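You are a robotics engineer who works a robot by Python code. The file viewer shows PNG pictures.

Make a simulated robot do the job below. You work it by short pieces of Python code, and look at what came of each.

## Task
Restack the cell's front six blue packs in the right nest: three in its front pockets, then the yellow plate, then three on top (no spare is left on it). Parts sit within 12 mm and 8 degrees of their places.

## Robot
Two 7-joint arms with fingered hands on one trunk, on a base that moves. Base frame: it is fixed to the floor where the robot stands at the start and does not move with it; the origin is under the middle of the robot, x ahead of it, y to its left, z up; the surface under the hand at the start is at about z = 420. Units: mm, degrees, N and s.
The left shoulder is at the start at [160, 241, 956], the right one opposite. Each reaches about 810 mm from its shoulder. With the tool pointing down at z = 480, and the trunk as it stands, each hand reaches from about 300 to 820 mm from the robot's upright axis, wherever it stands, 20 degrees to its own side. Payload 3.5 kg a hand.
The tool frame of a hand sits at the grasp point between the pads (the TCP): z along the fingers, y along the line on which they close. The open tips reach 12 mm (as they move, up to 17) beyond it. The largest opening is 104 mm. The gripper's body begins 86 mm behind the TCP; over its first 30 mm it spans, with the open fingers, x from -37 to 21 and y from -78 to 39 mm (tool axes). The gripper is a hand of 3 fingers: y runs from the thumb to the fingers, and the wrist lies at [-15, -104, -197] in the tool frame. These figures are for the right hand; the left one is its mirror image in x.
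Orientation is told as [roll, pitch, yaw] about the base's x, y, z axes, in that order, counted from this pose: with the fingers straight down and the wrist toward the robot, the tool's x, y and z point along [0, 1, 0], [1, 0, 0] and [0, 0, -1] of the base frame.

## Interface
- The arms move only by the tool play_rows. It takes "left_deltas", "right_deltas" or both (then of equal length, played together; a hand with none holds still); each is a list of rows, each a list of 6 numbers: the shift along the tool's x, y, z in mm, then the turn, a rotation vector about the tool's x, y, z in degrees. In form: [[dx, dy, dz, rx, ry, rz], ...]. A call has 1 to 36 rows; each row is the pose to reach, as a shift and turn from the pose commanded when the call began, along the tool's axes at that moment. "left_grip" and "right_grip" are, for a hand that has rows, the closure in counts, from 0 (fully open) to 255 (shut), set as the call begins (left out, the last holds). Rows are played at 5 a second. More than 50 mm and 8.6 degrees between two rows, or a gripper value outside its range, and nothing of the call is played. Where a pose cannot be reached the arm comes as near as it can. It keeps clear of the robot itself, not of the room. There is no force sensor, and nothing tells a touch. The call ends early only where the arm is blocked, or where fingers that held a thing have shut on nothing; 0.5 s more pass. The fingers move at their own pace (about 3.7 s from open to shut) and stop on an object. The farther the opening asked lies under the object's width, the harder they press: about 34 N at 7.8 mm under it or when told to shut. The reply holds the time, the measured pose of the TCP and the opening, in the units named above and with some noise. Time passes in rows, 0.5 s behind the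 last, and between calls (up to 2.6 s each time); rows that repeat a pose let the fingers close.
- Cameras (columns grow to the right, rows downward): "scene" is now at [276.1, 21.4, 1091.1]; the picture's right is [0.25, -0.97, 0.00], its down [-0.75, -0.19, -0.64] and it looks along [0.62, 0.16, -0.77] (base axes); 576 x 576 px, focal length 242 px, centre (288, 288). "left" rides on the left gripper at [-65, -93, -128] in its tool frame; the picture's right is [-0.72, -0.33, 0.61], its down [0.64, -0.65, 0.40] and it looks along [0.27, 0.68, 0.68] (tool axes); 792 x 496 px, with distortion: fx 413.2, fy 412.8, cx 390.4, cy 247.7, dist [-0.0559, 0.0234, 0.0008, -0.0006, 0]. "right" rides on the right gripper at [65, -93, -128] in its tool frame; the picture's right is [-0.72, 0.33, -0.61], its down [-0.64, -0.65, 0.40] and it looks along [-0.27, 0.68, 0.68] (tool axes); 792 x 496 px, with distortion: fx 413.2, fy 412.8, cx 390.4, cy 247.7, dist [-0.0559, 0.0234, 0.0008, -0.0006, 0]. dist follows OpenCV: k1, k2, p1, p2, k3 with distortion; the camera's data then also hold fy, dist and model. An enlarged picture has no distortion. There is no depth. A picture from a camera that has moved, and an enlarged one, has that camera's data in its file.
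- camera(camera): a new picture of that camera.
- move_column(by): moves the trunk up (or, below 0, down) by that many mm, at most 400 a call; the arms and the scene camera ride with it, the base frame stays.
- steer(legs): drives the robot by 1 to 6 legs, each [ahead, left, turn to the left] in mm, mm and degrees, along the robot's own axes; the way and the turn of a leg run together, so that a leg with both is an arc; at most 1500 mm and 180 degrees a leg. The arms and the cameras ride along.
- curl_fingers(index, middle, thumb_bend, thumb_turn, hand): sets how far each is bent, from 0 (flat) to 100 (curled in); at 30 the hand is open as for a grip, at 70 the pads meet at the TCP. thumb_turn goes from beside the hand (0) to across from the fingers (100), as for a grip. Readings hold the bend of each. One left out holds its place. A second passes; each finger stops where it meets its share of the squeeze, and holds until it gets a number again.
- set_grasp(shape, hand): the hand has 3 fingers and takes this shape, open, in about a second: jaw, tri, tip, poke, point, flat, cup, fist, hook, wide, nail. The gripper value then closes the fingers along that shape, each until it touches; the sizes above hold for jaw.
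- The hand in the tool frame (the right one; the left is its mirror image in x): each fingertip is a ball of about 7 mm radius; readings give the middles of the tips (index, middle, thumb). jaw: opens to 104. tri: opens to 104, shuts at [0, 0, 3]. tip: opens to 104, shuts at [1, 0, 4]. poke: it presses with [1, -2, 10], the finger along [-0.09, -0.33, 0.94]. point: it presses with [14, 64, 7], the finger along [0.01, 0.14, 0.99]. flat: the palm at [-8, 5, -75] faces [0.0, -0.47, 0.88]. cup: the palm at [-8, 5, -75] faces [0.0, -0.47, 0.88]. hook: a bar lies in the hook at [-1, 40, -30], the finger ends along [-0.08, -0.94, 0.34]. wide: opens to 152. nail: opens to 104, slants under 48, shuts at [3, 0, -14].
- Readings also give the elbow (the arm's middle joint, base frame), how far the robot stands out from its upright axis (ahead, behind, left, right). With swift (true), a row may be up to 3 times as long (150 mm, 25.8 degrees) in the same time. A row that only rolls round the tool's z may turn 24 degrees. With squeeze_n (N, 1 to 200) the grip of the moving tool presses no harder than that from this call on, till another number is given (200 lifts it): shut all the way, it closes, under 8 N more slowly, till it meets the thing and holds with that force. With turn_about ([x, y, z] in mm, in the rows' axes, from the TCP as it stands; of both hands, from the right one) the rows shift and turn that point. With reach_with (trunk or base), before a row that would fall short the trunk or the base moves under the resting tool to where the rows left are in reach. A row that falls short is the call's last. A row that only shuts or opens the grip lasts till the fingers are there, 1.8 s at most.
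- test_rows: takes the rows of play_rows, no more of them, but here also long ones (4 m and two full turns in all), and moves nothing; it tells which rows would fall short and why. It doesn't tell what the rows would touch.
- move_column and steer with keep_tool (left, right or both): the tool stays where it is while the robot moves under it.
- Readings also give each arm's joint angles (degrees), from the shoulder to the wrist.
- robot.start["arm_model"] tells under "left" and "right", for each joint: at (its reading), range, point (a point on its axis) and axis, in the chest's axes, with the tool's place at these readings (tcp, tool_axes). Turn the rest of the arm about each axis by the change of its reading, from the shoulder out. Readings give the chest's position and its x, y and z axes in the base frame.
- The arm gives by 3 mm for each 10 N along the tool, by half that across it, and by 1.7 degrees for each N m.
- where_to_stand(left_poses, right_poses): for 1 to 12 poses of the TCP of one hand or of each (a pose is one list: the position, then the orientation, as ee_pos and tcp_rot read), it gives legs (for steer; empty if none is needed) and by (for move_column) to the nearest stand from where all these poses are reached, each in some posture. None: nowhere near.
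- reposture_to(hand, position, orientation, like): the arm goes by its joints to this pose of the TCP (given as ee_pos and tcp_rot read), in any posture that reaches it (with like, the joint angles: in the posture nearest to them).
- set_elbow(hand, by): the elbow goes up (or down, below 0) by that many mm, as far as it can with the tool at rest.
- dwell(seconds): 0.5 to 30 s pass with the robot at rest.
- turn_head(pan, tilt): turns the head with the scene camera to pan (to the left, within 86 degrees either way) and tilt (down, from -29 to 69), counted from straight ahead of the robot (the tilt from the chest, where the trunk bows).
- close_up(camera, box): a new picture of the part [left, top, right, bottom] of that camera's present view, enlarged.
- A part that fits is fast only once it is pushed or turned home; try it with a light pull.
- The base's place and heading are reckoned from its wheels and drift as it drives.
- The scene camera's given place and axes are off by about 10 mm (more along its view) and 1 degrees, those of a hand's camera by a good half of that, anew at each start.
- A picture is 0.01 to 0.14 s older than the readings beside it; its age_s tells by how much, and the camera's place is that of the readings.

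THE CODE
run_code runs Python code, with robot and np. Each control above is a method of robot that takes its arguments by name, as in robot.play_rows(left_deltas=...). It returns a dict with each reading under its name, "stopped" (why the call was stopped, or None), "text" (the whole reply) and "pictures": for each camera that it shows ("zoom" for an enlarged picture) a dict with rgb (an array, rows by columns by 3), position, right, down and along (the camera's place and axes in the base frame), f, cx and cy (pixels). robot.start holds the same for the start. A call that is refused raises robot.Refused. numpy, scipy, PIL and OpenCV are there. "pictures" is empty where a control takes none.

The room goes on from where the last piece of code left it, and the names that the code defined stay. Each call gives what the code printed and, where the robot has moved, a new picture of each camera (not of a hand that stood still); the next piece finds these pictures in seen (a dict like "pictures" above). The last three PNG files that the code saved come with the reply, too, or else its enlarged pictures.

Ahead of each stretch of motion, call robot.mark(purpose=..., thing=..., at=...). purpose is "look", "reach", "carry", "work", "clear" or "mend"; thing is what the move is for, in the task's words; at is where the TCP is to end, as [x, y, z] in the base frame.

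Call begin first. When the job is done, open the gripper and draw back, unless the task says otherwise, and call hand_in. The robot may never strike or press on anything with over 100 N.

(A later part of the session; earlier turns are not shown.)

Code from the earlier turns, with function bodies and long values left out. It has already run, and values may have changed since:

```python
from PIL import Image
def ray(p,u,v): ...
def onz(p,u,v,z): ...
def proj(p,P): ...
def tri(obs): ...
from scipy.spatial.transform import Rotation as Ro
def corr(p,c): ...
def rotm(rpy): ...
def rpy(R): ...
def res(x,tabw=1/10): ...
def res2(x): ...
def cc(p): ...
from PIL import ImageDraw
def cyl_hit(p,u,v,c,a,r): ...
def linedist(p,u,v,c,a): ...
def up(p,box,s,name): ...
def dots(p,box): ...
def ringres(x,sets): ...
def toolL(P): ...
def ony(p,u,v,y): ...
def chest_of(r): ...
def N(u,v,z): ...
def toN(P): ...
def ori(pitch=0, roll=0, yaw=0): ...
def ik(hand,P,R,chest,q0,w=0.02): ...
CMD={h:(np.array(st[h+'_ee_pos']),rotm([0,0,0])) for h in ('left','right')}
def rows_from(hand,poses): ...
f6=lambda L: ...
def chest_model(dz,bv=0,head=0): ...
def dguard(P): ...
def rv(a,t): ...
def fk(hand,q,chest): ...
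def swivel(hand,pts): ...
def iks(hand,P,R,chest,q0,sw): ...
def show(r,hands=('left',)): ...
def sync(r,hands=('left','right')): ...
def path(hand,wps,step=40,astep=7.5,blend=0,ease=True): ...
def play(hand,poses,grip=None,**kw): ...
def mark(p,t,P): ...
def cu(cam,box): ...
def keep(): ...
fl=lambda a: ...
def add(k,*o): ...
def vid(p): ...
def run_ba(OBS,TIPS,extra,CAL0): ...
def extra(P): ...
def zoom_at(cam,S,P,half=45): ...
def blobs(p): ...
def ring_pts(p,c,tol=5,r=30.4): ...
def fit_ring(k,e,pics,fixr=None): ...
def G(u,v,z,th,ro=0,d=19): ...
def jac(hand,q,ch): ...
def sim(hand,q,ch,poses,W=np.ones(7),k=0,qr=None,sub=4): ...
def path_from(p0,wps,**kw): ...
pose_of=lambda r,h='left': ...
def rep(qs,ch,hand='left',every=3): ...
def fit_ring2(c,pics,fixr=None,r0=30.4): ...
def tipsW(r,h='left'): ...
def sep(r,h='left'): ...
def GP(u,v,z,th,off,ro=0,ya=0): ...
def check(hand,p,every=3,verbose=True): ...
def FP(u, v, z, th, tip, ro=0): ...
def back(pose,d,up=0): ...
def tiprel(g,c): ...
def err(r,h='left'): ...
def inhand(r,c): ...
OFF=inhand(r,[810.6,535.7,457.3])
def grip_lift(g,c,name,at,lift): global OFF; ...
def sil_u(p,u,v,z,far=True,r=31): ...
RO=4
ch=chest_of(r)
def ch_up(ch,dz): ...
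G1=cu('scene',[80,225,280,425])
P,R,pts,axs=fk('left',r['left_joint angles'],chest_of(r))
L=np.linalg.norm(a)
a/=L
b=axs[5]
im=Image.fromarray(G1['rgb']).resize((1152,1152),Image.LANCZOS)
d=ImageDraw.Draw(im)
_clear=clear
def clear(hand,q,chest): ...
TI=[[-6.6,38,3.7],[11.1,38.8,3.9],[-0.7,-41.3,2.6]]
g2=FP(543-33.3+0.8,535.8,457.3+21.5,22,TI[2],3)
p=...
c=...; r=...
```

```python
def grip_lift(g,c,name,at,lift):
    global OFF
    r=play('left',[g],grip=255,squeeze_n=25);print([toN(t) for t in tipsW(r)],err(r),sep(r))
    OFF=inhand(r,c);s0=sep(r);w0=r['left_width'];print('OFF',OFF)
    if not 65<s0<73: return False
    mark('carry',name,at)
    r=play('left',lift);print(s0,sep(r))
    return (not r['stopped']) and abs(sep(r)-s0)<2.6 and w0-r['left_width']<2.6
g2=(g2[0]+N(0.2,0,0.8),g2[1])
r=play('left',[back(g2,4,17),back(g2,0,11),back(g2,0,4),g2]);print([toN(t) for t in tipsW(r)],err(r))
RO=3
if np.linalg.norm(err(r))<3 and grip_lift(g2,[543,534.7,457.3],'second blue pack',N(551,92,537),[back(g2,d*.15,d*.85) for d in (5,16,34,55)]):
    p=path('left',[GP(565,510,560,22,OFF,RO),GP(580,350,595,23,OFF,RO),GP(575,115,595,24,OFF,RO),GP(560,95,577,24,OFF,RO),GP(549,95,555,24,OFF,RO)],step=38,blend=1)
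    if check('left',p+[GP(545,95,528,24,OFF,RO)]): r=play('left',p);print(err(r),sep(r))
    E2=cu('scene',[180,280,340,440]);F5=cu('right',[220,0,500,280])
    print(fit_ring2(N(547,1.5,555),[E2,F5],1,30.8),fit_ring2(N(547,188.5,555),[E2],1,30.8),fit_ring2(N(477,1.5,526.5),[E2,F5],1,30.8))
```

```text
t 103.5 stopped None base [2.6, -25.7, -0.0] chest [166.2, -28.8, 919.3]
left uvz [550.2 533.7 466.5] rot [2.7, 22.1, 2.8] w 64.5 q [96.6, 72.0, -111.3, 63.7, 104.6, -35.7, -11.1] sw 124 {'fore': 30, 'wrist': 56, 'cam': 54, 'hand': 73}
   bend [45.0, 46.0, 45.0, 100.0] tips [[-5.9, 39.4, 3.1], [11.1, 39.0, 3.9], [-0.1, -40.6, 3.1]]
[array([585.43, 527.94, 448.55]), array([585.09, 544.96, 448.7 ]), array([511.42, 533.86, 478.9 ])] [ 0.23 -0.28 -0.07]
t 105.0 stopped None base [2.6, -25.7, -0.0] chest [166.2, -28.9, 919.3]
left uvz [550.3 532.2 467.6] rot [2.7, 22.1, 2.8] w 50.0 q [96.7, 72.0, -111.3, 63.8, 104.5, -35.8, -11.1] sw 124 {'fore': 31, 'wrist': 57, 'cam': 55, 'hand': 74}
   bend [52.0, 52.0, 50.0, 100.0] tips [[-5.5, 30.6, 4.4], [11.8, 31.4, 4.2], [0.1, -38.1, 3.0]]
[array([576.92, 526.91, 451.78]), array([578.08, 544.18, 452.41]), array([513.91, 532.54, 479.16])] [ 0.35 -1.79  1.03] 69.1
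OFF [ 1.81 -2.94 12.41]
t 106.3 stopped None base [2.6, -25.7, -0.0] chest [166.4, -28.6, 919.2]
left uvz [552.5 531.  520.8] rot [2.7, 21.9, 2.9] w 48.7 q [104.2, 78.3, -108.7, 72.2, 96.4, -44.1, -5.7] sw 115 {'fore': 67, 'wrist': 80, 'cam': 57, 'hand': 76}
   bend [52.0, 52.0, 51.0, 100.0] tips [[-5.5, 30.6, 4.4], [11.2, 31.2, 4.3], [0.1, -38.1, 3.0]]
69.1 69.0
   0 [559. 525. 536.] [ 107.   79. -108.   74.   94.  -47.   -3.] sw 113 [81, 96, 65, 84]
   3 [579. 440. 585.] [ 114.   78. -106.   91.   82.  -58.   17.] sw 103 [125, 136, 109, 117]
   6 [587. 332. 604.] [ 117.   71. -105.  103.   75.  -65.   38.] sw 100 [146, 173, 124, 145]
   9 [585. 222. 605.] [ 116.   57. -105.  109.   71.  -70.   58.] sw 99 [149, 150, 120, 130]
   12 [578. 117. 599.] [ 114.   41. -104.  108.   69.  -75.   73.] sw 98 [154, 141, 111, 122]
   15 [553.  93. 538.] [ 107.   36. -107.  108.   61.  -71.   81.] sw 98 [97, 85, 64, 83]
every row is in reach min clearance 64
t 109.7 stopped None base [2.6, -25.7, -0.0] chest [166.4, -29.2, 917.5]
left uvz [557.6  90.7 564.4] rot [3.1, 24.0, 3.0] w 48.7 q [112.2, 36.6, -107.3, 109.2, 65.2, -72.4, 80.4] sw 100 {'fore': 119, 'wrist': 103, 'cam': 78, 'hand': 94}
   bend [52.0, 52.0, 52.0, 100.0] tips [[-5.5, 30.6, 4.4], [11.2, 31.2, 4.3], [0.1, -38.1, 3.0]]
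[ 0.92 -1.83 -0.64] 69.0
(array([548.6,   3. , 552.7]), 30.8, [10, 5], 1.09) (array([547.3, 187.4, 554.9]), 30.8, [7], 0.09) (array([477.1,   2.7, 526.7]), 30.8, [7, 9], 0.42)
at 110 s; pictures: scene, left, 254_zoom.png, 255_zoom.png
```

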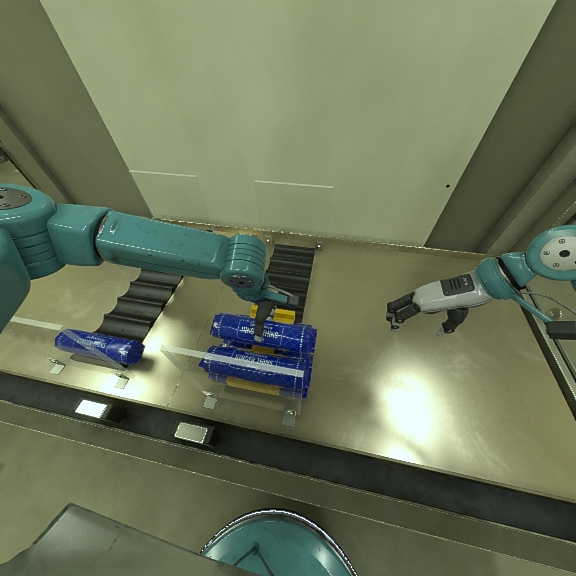

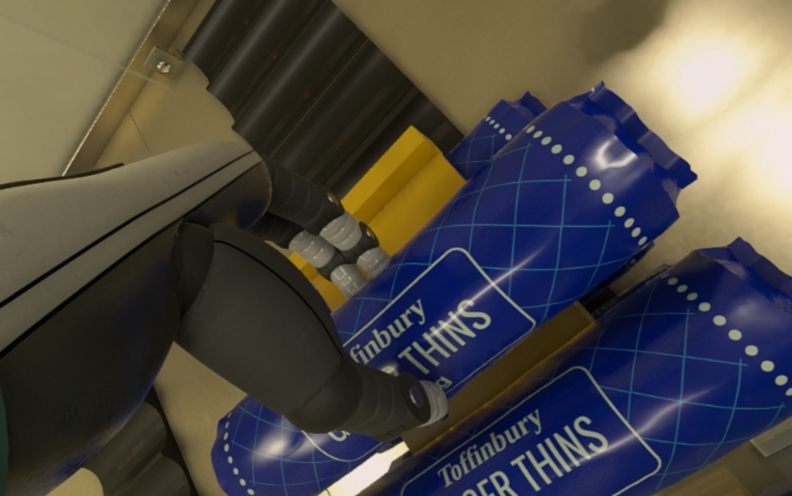

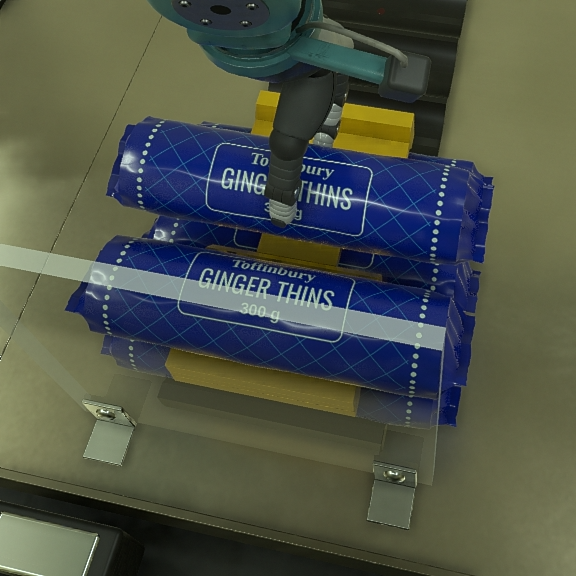

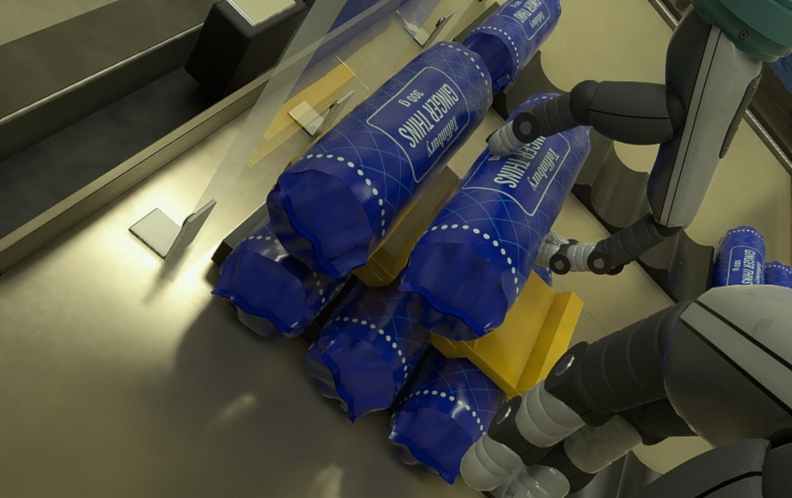

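```python
r=play('left',[GP(u,95,z,24,OFF,RO) for u,z in ((547,549),(545.5,540),(545.3,532),(545.3,528.3))]);print([toN(t) for t in tipsW(r)],err(r))
if np.linalg.norm(err(r))<4.5:
    mark('clear','second blue pack',back(CMD['left'],45)[0])
    r=play('left',[CMD['left']],grip=100);print([toN(t) for t in tipsW(r)],err(r))
F5=cu('right',[220,0,500,280])
TI=[[-6.2,38.3,3.7],[11.1,38.3,3.9],[-0.3,-40.3,2.8]]
for th,ro in ((27,2),(28.5,2)):
    g1=FP(476+39.3,538.5,448.3,th,TI[0],ro);tiprel(g1,[476,537.7,457.3])
    p=path('left',[back(CMD['left'],45),(N(585,150,610),ori(25,3)),(N(580,400,585),ori(27,2)),back(g1,85,0),back(g1,30,0)],blend=.9)
    check('left',p+[back(g1,15),g1],every=4)
```

```text
t 110.9 stopped None base [2.6, -25.7, -0.0] chest [166.4, -29.2, 917.5]
left uvz [553.   92.9 538.9] rot [3.1, 24.0, 3.0] w 48.7 q [108.9, 36.1, -108.4, 107.7, 61.8, -70.5, 81.3] sw 100 {'fore': 98, 'wrist': 85, 'cam': 65, 'hand': 84}
   bend [52.0, 52.0, 52.0, 100.0] tips [[-5.5, 30.6, 4.4], [11.2, 31.2, 4.3], [0.1, -38.1, 3.0]]
[array([579.07,  87.73, 522.17]), array([579.99, 104.4 , 522.84]), array([516.99,  93.14, 551.66])] [0.02 0.4  0.56]
t 112.1 stopped None base [2.6, -25.7, -0.0] chest [166.3, -29.2, 917.6]
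left uvz [553.1  92.9 538.8] rot [3.1, 24.0, 3.0] w 64.0 q [108.9, 36.0, -108.3, 107.7, 61.8, -70.5, 81.3] sw 100 {'fore': 99, 'wrist': 86, 'cam': 65, 'hand': 84}
   bend [46.0, 46.0, 45.0, 99.0] tips [[-6.0, 38.3, 4.1], [10.7, 37.8, 4.5], [0.0, -40.6, 2.8]]
[array([586.31,  87.22, 519.19]), array([586.03, 103.92, 519.85]), array([514.88,  93.02, 552.76])] [0.12 0.4  0.46]
   tip [39.3 -6.9 -9. ] dist 40.3 alpha -12.9
   tip [39.5 10.4 -8.6] dist 40.4 alpha -12.3
   tip [-30.2  -1.   27.7] dist 41.0 alpha 42.5
   0 [561.  92. 556.] [ 111.   36. -107.  108.   64.  -72.   80.] sw 99 [115, 101, 78, 96]
   4 [584. 208. 604.] [ 117.   54. -106.  108.   74.  -71.   58.] sw 100 [154, 154, 124, 133]
   8 [581. 359. 589.] [ 116.   71. -107.   97.   80.  -64.   31.] sw 102 [137, 160, 131, 134]
   12 [537. 498. 556.] [ 112.   82. -109.   82.   90.  -56.    3.] sw 109 [95, 105, 65, 81]
   16 [490. 536. 483.] [ 101.   82. -114.   75.   98.  -41.   -7.] sw 123 [19, 24, 9, 27]
   17 [483. 537. 469.] [  99.   81. -115.   75.  100.  -38.   -7.] sw 125 [5, 11, 2, 20]
every row is in reach min clearance 2
   tip [39.3 -6.9 -9. ] dist 40.3 alpha -12.9
   tip [39.5 10.4 -8.6] dist 40.4 alpha -12.3
   tip [-29.2  -1.   29.5] dist 41.5 alpha 45.2
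   0 [561.  92. 556.] [ 111.   36. -107.  108.   64.  -72.   80.] sw 99 [115, 101, 78, 96]
   4 [584. 207. 604.] [ 117.   54. -106.  108.   74.  -71.   59.] sw 100 [154, 154, 124, 133]
   8 [581. 359. 589.] [ 116.   71. -107.   97.   80.  -64.   31.] sw 102 [137, 160, 131, 134]
   12 [539. 498. 555.] [ 112.   80. -109.   81.   91.  -57.    3.] sw 109 [97, 110, 70, 85]
   16 [491. 536. 483.] [ 101.   81. -114.   74.   99.  -43.   -7.] sw 123 [22, 30, 14, 32]
   17 [484. 537. 470.] [  99.   80. -115.   73.  100.  -40.   -8.] sw 125 [9, 18, 7, 25]
every row is in reach min clearance 7
at 112 s; pictures: scene, left, 259_zoom.png
```

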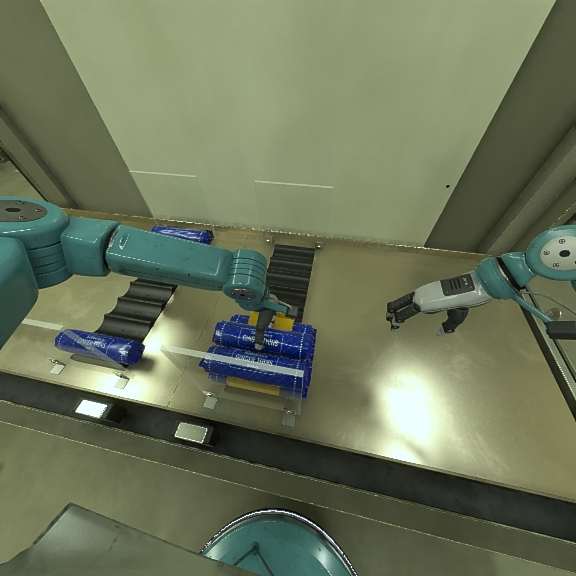

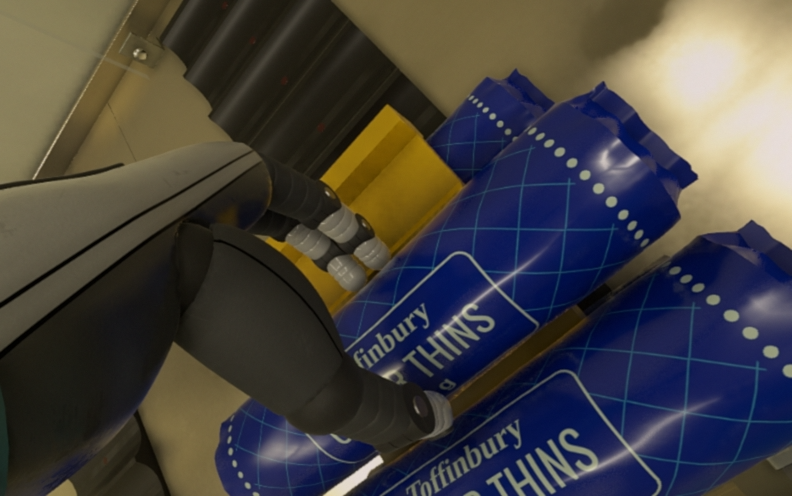

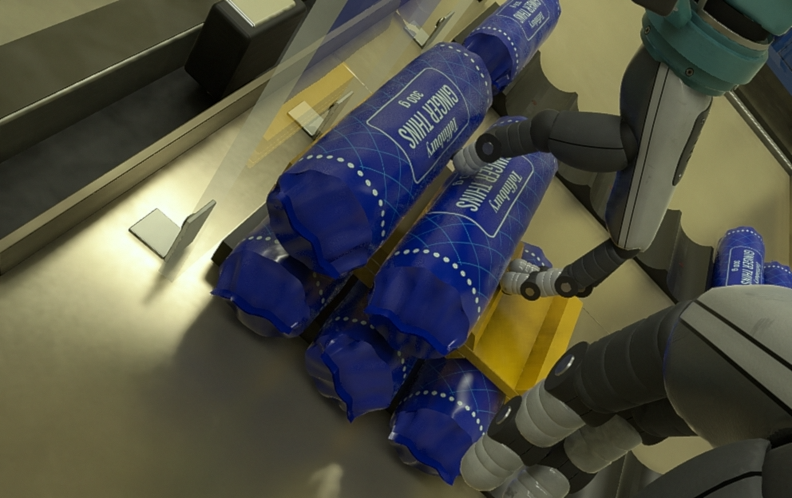

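```python
g1=FP(476+39.3,538.5,448.3,27.5,TI[0],2)
p=path('left',[back(CMD['left'],45),(N(585,150,610),ori(25,3)),(N(578,440,575),ori(27,2)),back(g1,80,0),back(g1,28,0)],blend=.9)
if check('left',p+[back(g1,15),g1],every=4):
    mark('reach','first blue pack',g1[0])
    r=play('left',p);print([toN(t) for t in tipsW(r)],err(r))
    check('left',[back(g1,14),g1],every=1)
    E1=cu('left',[400,60,792,456]);E2=cu('scene',[0,240,170,410])
    c=N(476.3,444,457.3);print(fit_ring2(c,[E1],1,30.8),fit_ring2(c,[E2],1,30.8))
```

```text
0 [561.  92. 556.] [ 111.   36. -107.  108.   64.  -72.   80.] sw 99 [115, 101, 78, 96]
   4 [584. 208. 603.] [ 117.   55. -106.  108.   74.  -71.   59.] sw 100 [154, 152, 122, 132]
   8 [580. 360. 585.] [ 116.   71. -107.   97.   80.  -63.   31.] sw 103 [133, 156, 128, 132]
   12 [542. 499. 553.] [ 111.   80. -109.   81.   91.  -56.    3.] sw 109 [96, 108, 70, 86]
   16 [490. 536. 483.] [ 101.   81. -114.   75.   98.  -41.   -7.] sw 123 [20, 26, 10, 29]
   17 [483. 537. 469.] [  99.   81. -115.   74.  100.  -39.   -7.] sw 125 [6, 13, 3, 22]
every row is in reach min clearance 3
t 115.7 stopped None base [2.6, -25.7, -0.0] chest [166.1, -29.2, 917.9]
left uvz [495.  535.4 494.7] rot [2.0, 27.6, 2.9] w 63.2 q [98.1, 81.8, -107.7, 75.4, 96.5, -44.5, -5.9] sw 119 {'fore': 30, 'wrist': 36, 'cam': 17, 'hand': 35}
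   bend [46.0, 46.0, 46.0, 99.0] tips [[-6.3, 38.7, 3.4], [10.7, 37.8, 4.5], [0.8, -40.0, 2.1]]
[array([527.64, 529.26, 473.56]), array([526.61, 546.29, 473.53]), array([458.62, 536.31, 511.4 ])] [-1.03 -0.5   0.42]
   0 [490. 536. 482.] [  96.   81. -109.   75.   97.  -42.   -7.] sw 122 [18, 25, 10, 28]
   1 [483. 537. 469.] [  95.   81. -109.   74.   99.  -40.   -7.] sw 124 [6, 14, 3, 22]
every row is in reach min clearance 3
(array([476.8, 444.7, 455.6]), 30.8, [10], 0.17) (array([475.7, 445.7, 457.7]), 30.8, [6], 0.12)
at 116 s; pictures: scene, left, 266_zoom.png, 267_zoom.png
```

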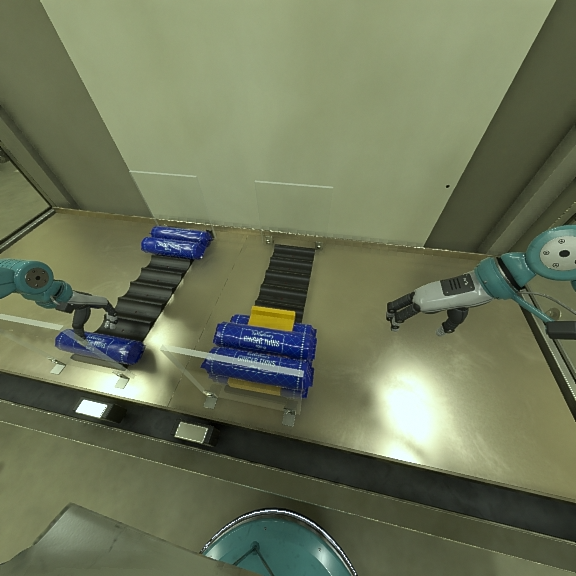

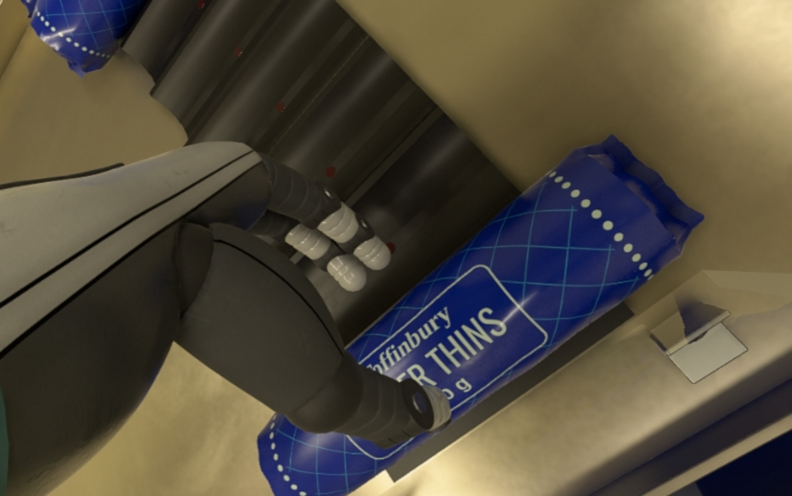

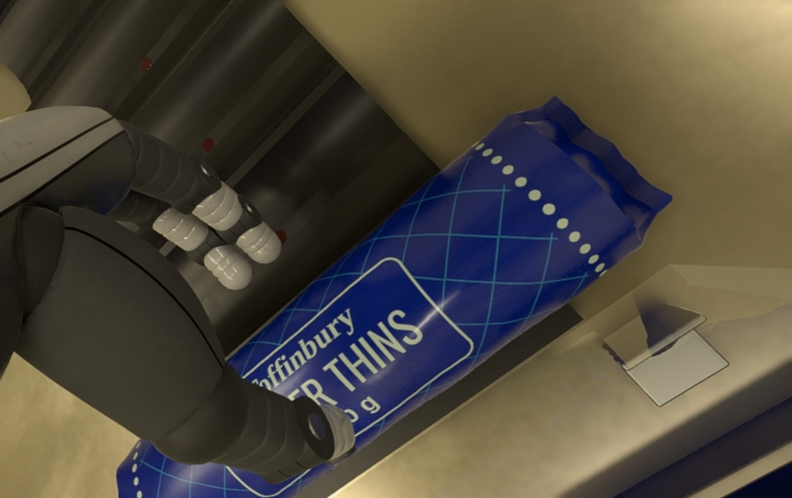

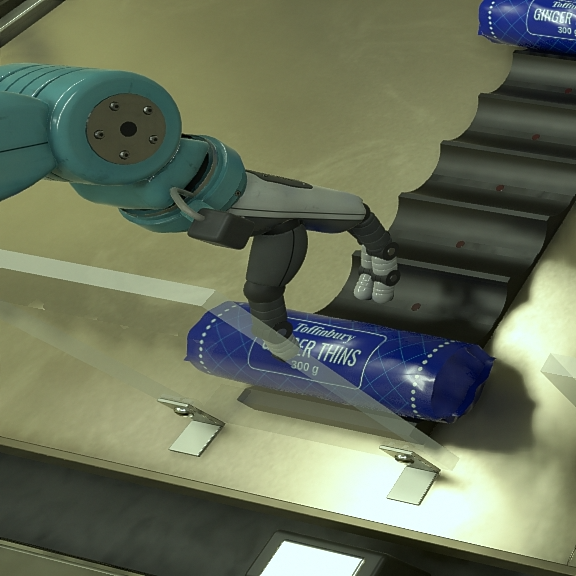

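```python
g1=(g1[0]+N(0.7,0.5,0),g1[1])
r=play('left',[back(g1,d) for d in (22,13,6,2,0)]);print([toN(t) for t in tipsW(r)],err(r))
RO=2
ok=np.linalg.norm(err(r))<3 and grip_lift(g1,[476,538.5,457.3],'first blue pack',N(619,92,539),[(g1[0]+N(a,0,b),g1[1]) for a,b in ((0,4),(1,12),(5,25),(14,42))])
print(ok)
E1=cu('left',[400,60,792,456])
```

```text
t 120.1 stopped None base [2.6, -25.7, -0.0] chest [164.9, -30.2, 919.6]
left uvz [482.9 537.1 469.3] rot [2.0, 27.6, 2.9] w 63.2 q [99.2, 80.2, -115.3, 73.9, 100.1, -38.5, -7.5] sw 126 {'fore': 7, 'wrist': 14, 'cam': 4, 'hand': 22}
   bend [46.0, 46.0, 46.0, 99.0] tips [[-6.3, 38.7, 3.4], [10.7, 37.8, 4.5], [0.8, -40.0, 2.1]]
[array([515.51, 530.88, 448.16]), array([514.48, 547.91, 448.13]), array([446.48, 537.93, 486.  ])] [-0.95 -0.36 -0.16]
t 121.5 stopped None base [2.6, -25.7, -0.0] chest [164.9, -30.3, 919.6]
left uvz [483.9 535.6 471.1] rot [1.9, 27.4, 3.1] w 49.0 q [99.3, 80.3, -115.2, 73.9, 100.0, -38.7, -7.5] sw 125 {'fore': 8, 'wrist': 14, 'cam': 4, 'hand': 22}
   bend [51.0, 51.0, 52.0, 100.0] tips [[-6.3, 31.9, 3.5], [10.9, 31.9, 4.1], [-0.2, -35.3, 3.3]]
[array([510.55, 529.52, 453.13]), array([510.48, 546.73, 453.1 ]), array([451.06, 535.4 , 484.41])] [ 0.08 -1.81  1.64] 67.19999999999999
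OFF [ 2.34 -0.65 15.99]
time_s: 122.8
left_ee_pos: [470.2, 561.4, 511.0]
left_tcp_rot: [1.9, 27.6, 3.0]
left_width: 32.3
left_shape: jaw
left_bend: [57.0, 57.0, 58.0, 100.0]
left_fingertips: [[-5.5, 24.3, 3.0], [11.3, 23.8, 3.6], [0.6, -23.8, 2.7]]
left_joint angles: [104.0, 83.1, -111.2, 76.8, 95.9, -46.9, -5.6]
left_elbow: [240.3, 506.7, 886.1]
right_ee_pos: [579.7, -189.7, 641.9]
right_tcp_rot: [0.1, 0.1, 92.8]
right_width: 68.2
right_shape: jaw
right_bend: [44.0, 44.0, 44.0, 99.0]
right_fingertips: [[5.2, 39.8, 4.0], [-11.6, 40.6, 3.8], [0.1, -42.9, 2.9]]
right_joint angles: [91.6, 48.0, -68.2, 98.2, -78.5, 69.5, 129.6]
right_elbow: [388.2, -474.0, 824.6]
left joints allow a turn about the tool's z of: [50.0, -140.0]
trunk travel left (down, up): [-14.0, 740.0]
robot x, y, heading: [2.6, -25.7, -0.0]
stands out: [649.0, 240.0, 640.0, 521.0]
chest position: [164.9, -30.2, 919.6]
chest axes: [[0.8907, 0.0021, -0.4546], [-0.0024, 1.0, 0.0], [0.4546, 0.0011, 0.8907]]
head pan, tilt: [14.3, 50.5]
stopped in row 4 (left hand): the held thing left the tool; the commanded pose is now the measured one
t 122.8 stopped stopped in row 4 (left hand): the held thing left the tool; the commanded pose is now the measured one base [2.6, -25.7, -0.0] chest [164.9, -30.2, 919.6]
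left uvz [498.  536.9 511. ] rot [1.9, 27.6, 3.0] w 32.3 q [104.0, 83.1, -111.2, 76.8, 95.9, -46.9, -5.6] sw 118 {'fore': 46, 'wrist': 49, 'cam': 18, 'hand': 36}
   bend [57.0, 57.0, 58.0, 100.0] tips [[-5.5, 24.3, 3.0], [11.3, 23.8, 3.6], [0.6, -23.8, 2.7]]
67.19999999999999 47.85
False
at 123 s; pictures: scene, left, 272_zoom.png
```

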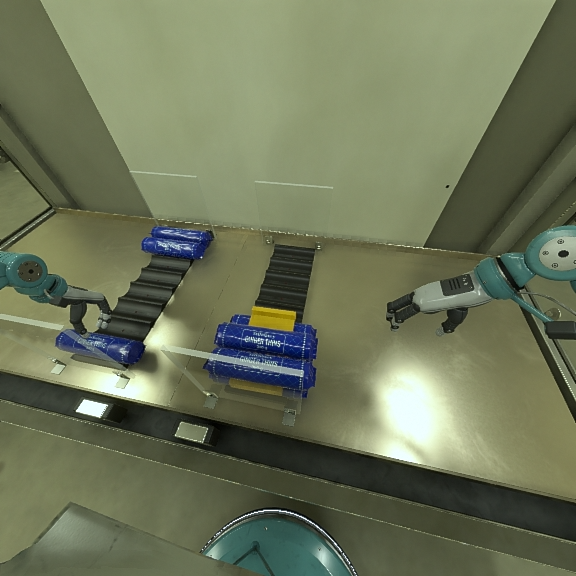

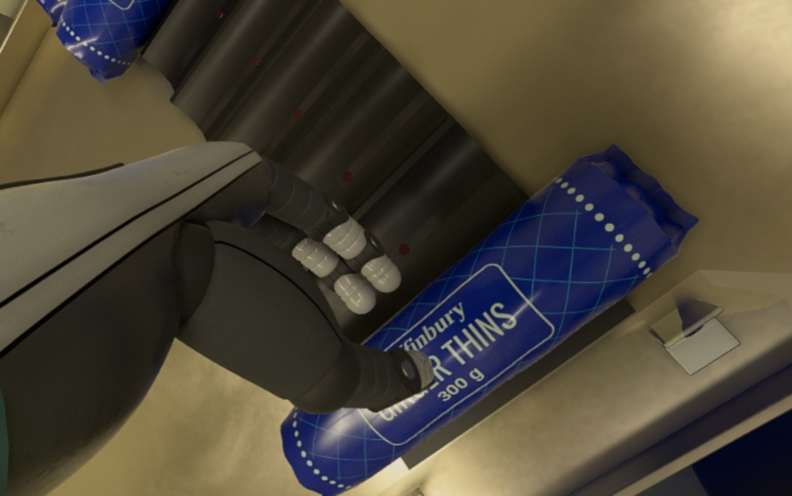

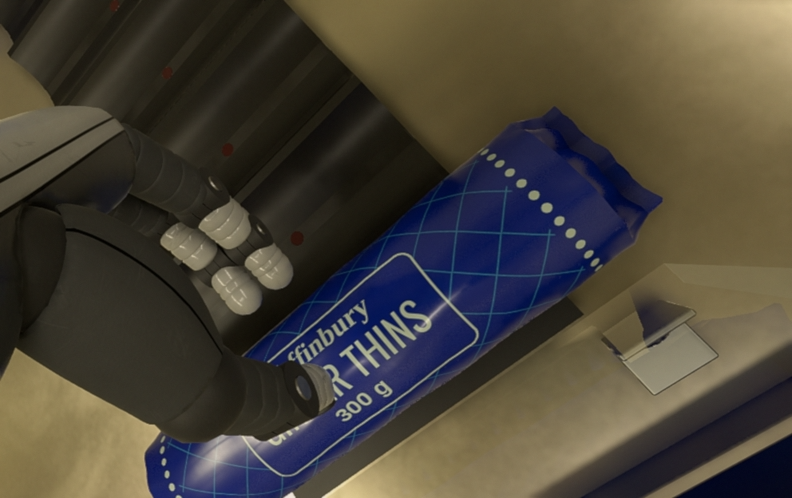

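```python
E2=cu('scene',[40,290,160,410])
c=N(476.3,445,457.3);print(fit_ring2(c,[E1],1,30.8),fit_ring2(c,[E2],1,30.8),fit_ring2(N(476.3,632,457.3),[E2],1,30.8))
gs=GP(476.6,538.5,457.3,29.5,[2,-1.2,13.5],2);tiprel(gs,[476,538.5,457.3])
ge=GP(476.6,443,454.8,32,[2,-1.2,13.5],2)
gd=GP(476.6,444,455,32.5,[2,-1.2,8.5],2);tiprel(gd,[476,444,455])
gm=GP(476.6,467,457,31.5,[2,-1.2,13.5],2)
pa=[back(gs,d) for d in (42,32,20,10,4,0)]
pb=[gs]+path_from(gs,[gm,ge],step=17)
check('left',pa+pb+[gd],every=1)
```

```text
(array([478.3, 444.4, 458.1]), 30.8, [11], 0.13) (array([475.6, 445.2, 458. ]), 30.8, [7], 0.09) (array([477. , 634.1, 457.2]), 30.8, [5], 0.14)
   tip [ 39.7  -8.5 -11.2] dist 41.2 alpha -15.7
   tip [ 39.9   8.8 -10.8] dist 41.3 alpha -15.2
   tip [-28.2  -2.7  28.5] dist 40.1 alpha 45.3
   tip [ 36.3  -8.4 -17.4] dist 40.3 alpha -25.6
   tip [ 36.6   8.9 -17.1] dist 40.3 alpha -25.0
   tip [-29.4  -2.5  25.7] dist 39.0 alpha 41.2
   0 [505. 535. 505.] [ 103.   79. -111.   73.   98.  -48.   -7.] sw 119 [47, 56, 31, 50]
   1 [500. 535. 496.] [ 102.   79. -112.   72.   99.  -47.   -7.] sw 120 [38, 47, 26, 45]
   2 [494. 535. 486.] [ 100.   79. -113.   72.   99.  -44.   -8.] sw 122 [28, 37, 20, 39]
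   3 [489. 536. 477.] [  99.   79. -113.   72.  100.  -43.   -8.] sw 124 [19, 29, 15, 34]
   4 [486. 536. 472.] [  98.   79. -113.   72.  101.  -42.   -8.] sw 125 [14, 24, 12, 31]
   5 [484. 536. 468.] [  98.   79. -114.   71.  101.  -41.   -8.] sw 125 [10, 21, 10, 29]
   6 [484. 536. 468.] [  98.   79. -114.   71.  101.  -41.   -8.] sw 125 [10, 21, 10, 29]
   7 [484. 528. 468.] [  98.   79. -114.   73.   99.  -41.   -6.] sw 125 [11, 24, 11, 30]
   8 [484. 512. 468.] [  99.   79. -114.   77.   95.  -42.   -1.] sw 124 [12, 28, 12, 31]
   9 [484. 496. 468.] [ 100.   79. -115.   80.   92.  -42.    4.] sw 123 [13, 27, 14, 32]
   10 [485. 480. 468.] [ 101.   78. -115.   83.   88.  -43.    9.] sw 122 [14, 26, 15, 34]
   11 [485. 464. 468.] [ 101.   78. -115.   86.   86.  -44.   13.] sw 121 [15, 26, 22, 35]
   12 [485. 448. 466.] [ 101.   77. -116.   88.   83.  -44.   17.] sw 121 [16, 25, 32, 36]
   13 [485. 441. 466.] [ 101.   77. -116.   89.   82.  -45.   19.] sw 120 [15, 25, 37, 37]
   14 [482. 442. 461.] [ 101.   76. -116.   88.   82.  -44.   19.] sw 121 [12, 24, 36, 36]
every row is in reach min clearance 10
at 124 s; pictures: scene, left, 274_zoom.png
```

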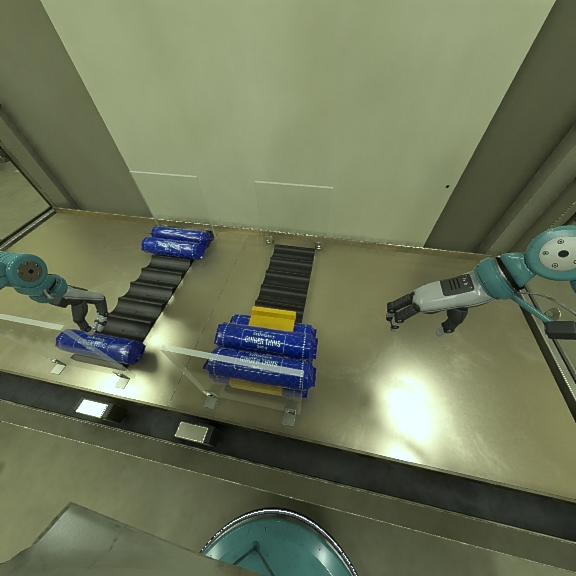

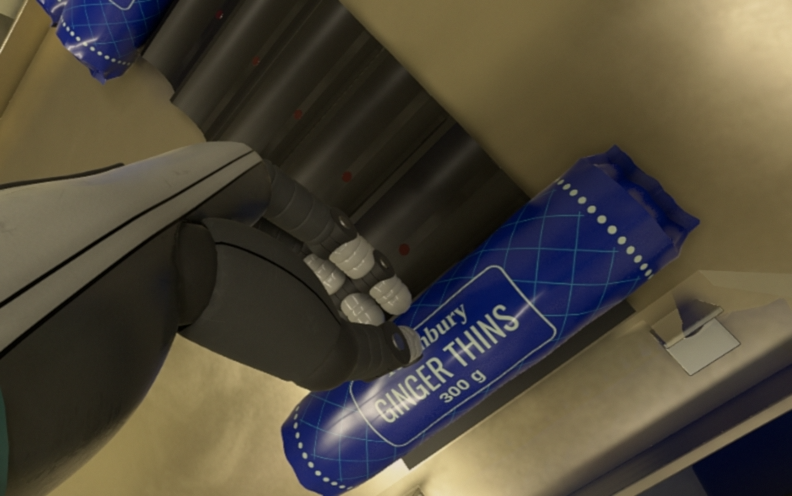

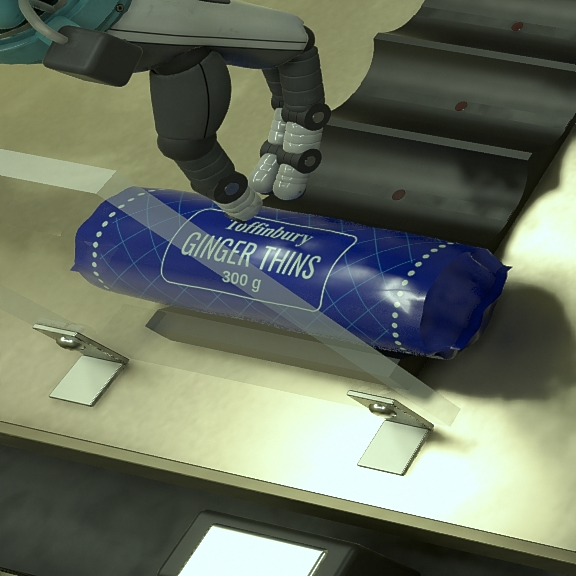

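```python
print('nest edge',toN(onz(cc(E2),531,154,440.5)))
gs=GP(476.6,539.5,457.3,29.5,[2,-1.2,14.8],2)
gm=GP(476.6,467,457,31.5,[2,-1.2,13.8],2)
ge=GP(476.6,441,454.8,32,[2,-1.2,13.8],2)
mark('mend','first blue pack',gs[0])
r=play('left',[back(gs,d) for d in (44,43,42,41,40,38,35,30,22,13,5,0)],grip=104);print([toN(t) for t in tipsW(r)],err(r))
if np.linalg.norm(err(r))<3:
    mark('work','slide the first blue pack past the edge of the nest',ge[0])
    r=play('left',[gs,gs,gs]+path_from(gs,[gm,ge],step=16),grip=144);print([toN(t) for t in tipsW(r)],err(r),sep(r))
E2=cu('scene',[60,290,200,430]);E1=cu('left',[400,60,792,456])
```

```text
nest edge [577.9  459.91 440.5 ]
t 126.7 stopped None base [2.6, -25.7, -0.0] chest [164.9, -30.2, 919.6]
left uvz [485.  537.  469.9] rot [2.1, 29.4, 3.2] w 64.5 q [97.0, 78.9, -112.3, 71.9, 100.0, -41.4, -7.8] sw 125 {'fore': 11, 'wrist': 21, 'cam': 10, 'hand': 29}
   bend [46.0, 47.0, 45.0, 100.0] tips [[-5.3, 37.8, 4.3], [11.0, 37.9, 3.9], [0.2, -39.5, 3.1]]
[array([515.74, 531.97, 447.43]), array([516.23, 548.25, 448.25]), array([449.06, 537.08, 486.6 ])] [ 0.09 -0.03  0.38]
t 130.1 stopped None base [2.6, -25.7, -0.0] chest [164.7, -30.4, 919.7]
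left uvz [484.7 439.  468.4] rot [2.4, 31.8, 3.2] w 49.4 q [98.3, 77.5, -111.4, 90.3, 79.7, -46.2, 20.4] sw 119 {'fore': 17, 'wrist': 24, 'cam': 39, 'hand': 37}
   bend [52.0, 52.0, 51.0, 100.0] tips [[-6.0, 30.1, 3.8], [12.5, 30.6, 4.0], [1.1, -35.7, 2.8]]
[array([508.21, 433.33, 449.1 ]), array([508.84, 451.82, 449.32]), array([452.94, 440.09, 484.87])] [-0.16  0.52  2.6 ] 66.05000000000001
at 130 s; pictures: scene, left, 279_zoom.png, 280_zoom.png
```

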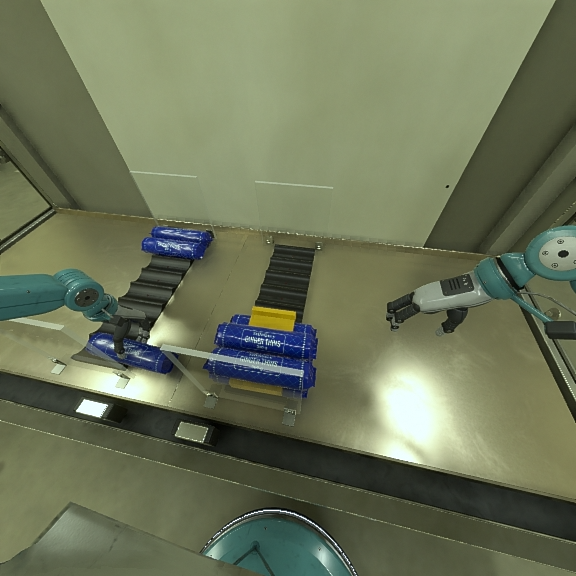

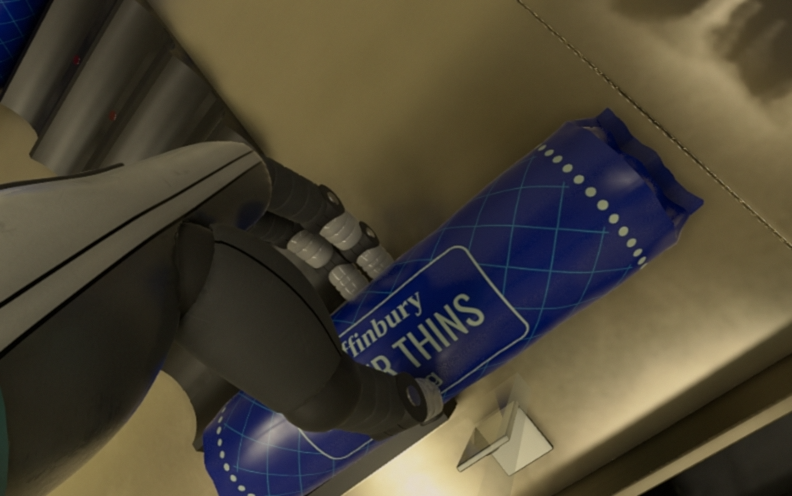

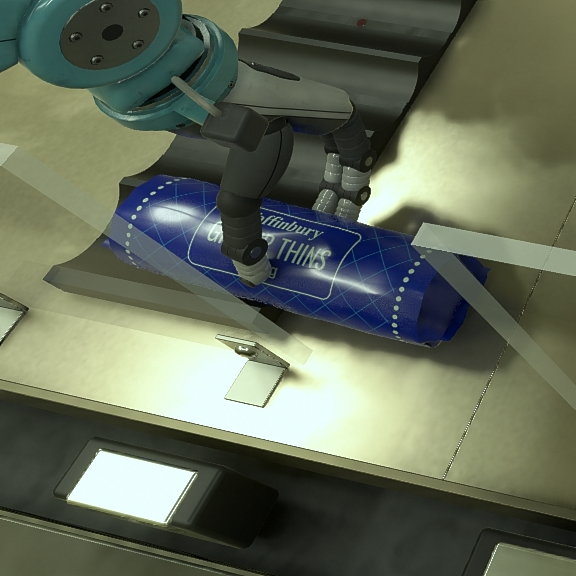

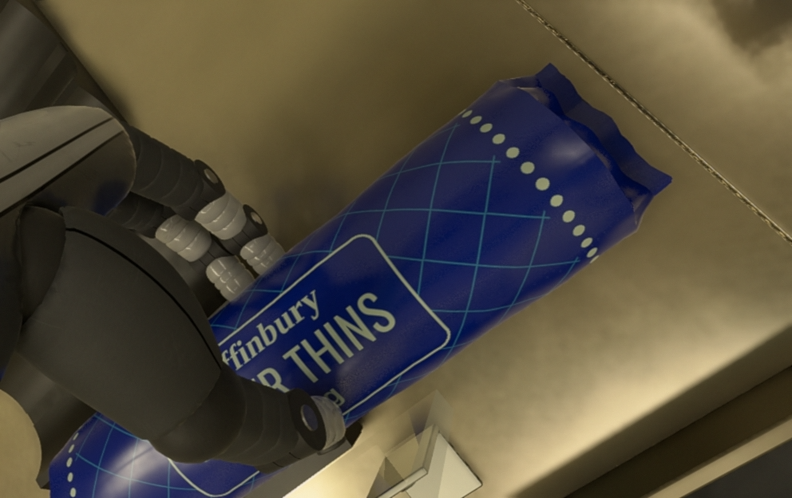

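```python
a=fit_ring2(N(476,348,453),[E2],1,30.8);b=fit_ring2(N(476,535,460),[E2],1,30.8);print(a,b,fit_ring2(N(476,348,453),[E1],1,30.8))
cpk=np.array([476,(a[0][1]+b[0][1])/2,456.3]);print(cpk)
gd=GP(476.6,437.5,456.3,32.5,[2,-1.2,8.8],2);tiprel(gd,cpk)
if abs(cpk[1]-441.5)<3:
    mark('reach','first blue pack',gd[0])
    r=play('left',[back(gd,7),back(gd,7),back(gd,5),back(gd,2),gd],grip=100);print([toN(t) for t in tipsW(r)],err(r))
    ok=np.linalg.norm(err(r))<2.5 and grip_lift(gd,cpk,'first blue pack',N(619,92,539),[(gd[0]+N(a,0,b),gd[1]) for a,b in ((0,4),(1,12),(5,26),(14,45))])
    print(ok)
```

```text
(array([469.1, 349. , 453. ]), 30.8, [3], 0.03) (array([478.5, 537.9, 460. ]), 30.8, [3], 0.07) (array([479.6, 349.1, 451.1]), 30.8, [9], 0.35)
[476.   443.45 456.3 ]
   tip [ 36.5 -14.3 -17.2] dist 40.3 alpha -25.2
   tip [ 36.7   3.  -16.8] dist 40.4 alpha -24.6
   tip [-29.2  -8.5  26. ] dist 39.1 alpha 41.7
t 131.4 stopped None base [2.6, -25.7, -0.0] chest [165.0, -30.2, 919.5]
left uvz [480.8 435.4 463.9] rot [2.5, 32.3, 3.1] w 63.8 q [100.9, 76.8, -115.6, 90.7, 79.8, -45.1, 21.8] sw 120 {'fore': 13, 'wrist': 21, 'cam': 41, 'hand': 34}
   bend [46.0, 46.0, 45.0, 100.0] tips [[-5.4, 37.6, 3.9], [10.7, 37.6, 4.0], [1.2, -40.2, 2.2]]
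[array([510.44, 430.31, 440.32]), array([510.7 , 446.4 , 440.83]), array([445.72, 436.6 , 483.57])] [-1.45  0.24  0.89]
t 132.7 stopped None base [2.6, -25.7, -0.0] chest [164.9, -30.4, 919.5]
left uvz [481.  435.1 464.4] rot [2.4, 32.2, 3.1] w 51.0 q [100.9, 76.8, -115.5, 90.7, 79.9, -45.2, 21.7] sw 120 {'fore': 14, 'wrist': 22, 'cam': 41, 'hand': 35}
   bend [51.0, 50.0, 50.0, 100.0] tips [[-4.9, 31.6, 4.2], [12.1, 32.4, 3.9], [-0.1, -37.9, 3.0]]
[array([505.44, 430.49, 443.84]), array([506.6 , 447.46, 444.27]), array([447.36, 435.03, 482.06])] [-1.27 -0.07  1.39] 69.9
OFF [7.99 0.11 9.82]
t 134.0 stopped None base [2.6, -25.7, -0.0] chest [165.2, -30.0, 919.5]
left uvz [496.5 435.  509.2] rot [2.2, 32.6, 3.1] w 51.4 q [105.4, 79.7, -111.4, 93.6, 81.4, -53.8, 19.6] sw 113 {'fore': 51, 'wrist': 53, 'cam': 51, 'hand': 49}
   bend [50.0, 50.0, 50.0, 100.0] tips [[-6.1, 33.0, 4.0], [11.4, 34.2, 4.1], [-0.1, -37.9, 3.0]]
69.9 71.5
True
at 134 s; pictures: scene, left
```

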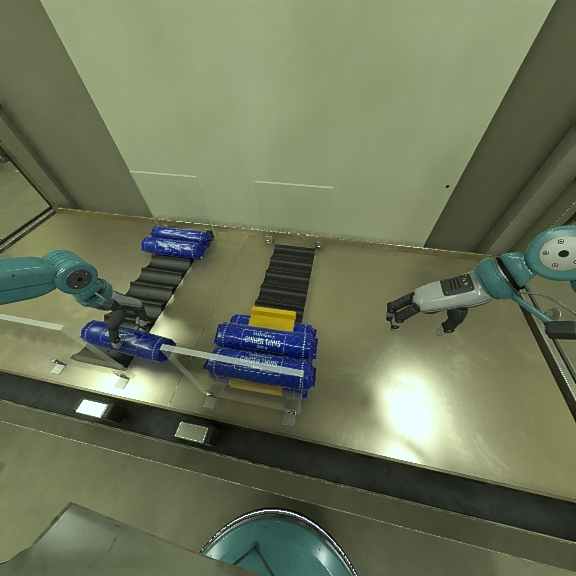

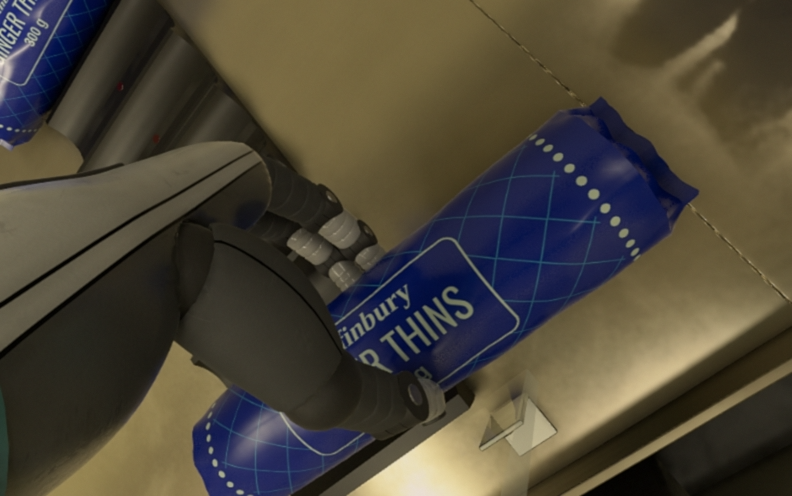

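```python
OFF=np.array([8,-1.8,9.5]);RO=-0.3
p=path('left',[GP(545,440,560,30,OFF,1.5),GP(620,350,598,27,OFF,.5),GP(625,110,595,25,OFF,RO),GP(620,95,577,25,OFF,RO),GP(616,95,556,25,OFF,RO)],step=36,blend=1)
if check('left',p+[GP(612,95,528,25,OFF,RO)]):
    r=play('left',p);print(err(r),sep(r))
    E2=cu('scene',[190,260,340,410]);F5=cu('right',[250,0,530,280]);E1=cu('left',[400,60,792,456])
    print(fit_ring2(N(615,1.5,555),[E2,F5],1,30.8),fit_ring2(N(615,1.5,555),[E1],1,30.8),fit_ring2(N(615,188.5,555),[E2],1,30.8))
```

```text
0 [508. 434. 521.] [ 107.   79. -110.   93.   83.  -55.   18.] sw 111 [65, 69, 59, 60]
   3 [576. 401. 580.] [ 113.   72. -106.   89.   85.  -64.   21.] sw 104 [130, 151, 137, 128]
   6 [625. 318. 605.] [ 116.   61. -104.   89.   84.  -67.   32.] sw 101 [149, 211, 168, 190]
   9 [628. 214. 604.] [ 116.   51. -104.   94.   79.  -68.   50.] sw 100 [158, 188, 166, 176]
   12 [629. 112. 598.] [ 115.   37. -104.   93.   76.  -69.   63.] sw 99 [169, 182, 162, 173]
   15 [618.  87. 536.] [ 108.   32. -106.   90.   70.  -64.   68.] sw 100 [127, 142, 133, 149]
every row is in reach min clearance 59
t 137.5 stopped None base [2.6, -25.7, -0.0] chest [165.0, -30.2, 919.6]
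left uvz [619.2  86.9 564.2] rot [-0.3, 25.1, 2.8] w 51.3 q [111.5, 32.4, -105.5, 91.8, 73.0, -66.6, 67.8] sw 100 {'fore': 145, 'wrist': 156, 'cam': 142, 'hand': 157}
   bend [50.0, 50.0, 50.0, 100.0] tips [[-6.1, 33.0, 4.0], [11.4, 34.2, 4.1], [1.5, -36.4, 3.2]]
[-2.48 -0.17  0.31] 70.0
(array([602.5,  -1.9, 550.5]), 30.8, [8, 4], 0.61) (array([594.4,  19.6, 686.8]), 30.8, [10], 0.14) (array([615.1, 185.5, 554.3]), 30.8, [9], 0.07)
at 138 s; pictures: scene, left, 288_zoom.png, 289_zoom.png, 290_zoom.png
```

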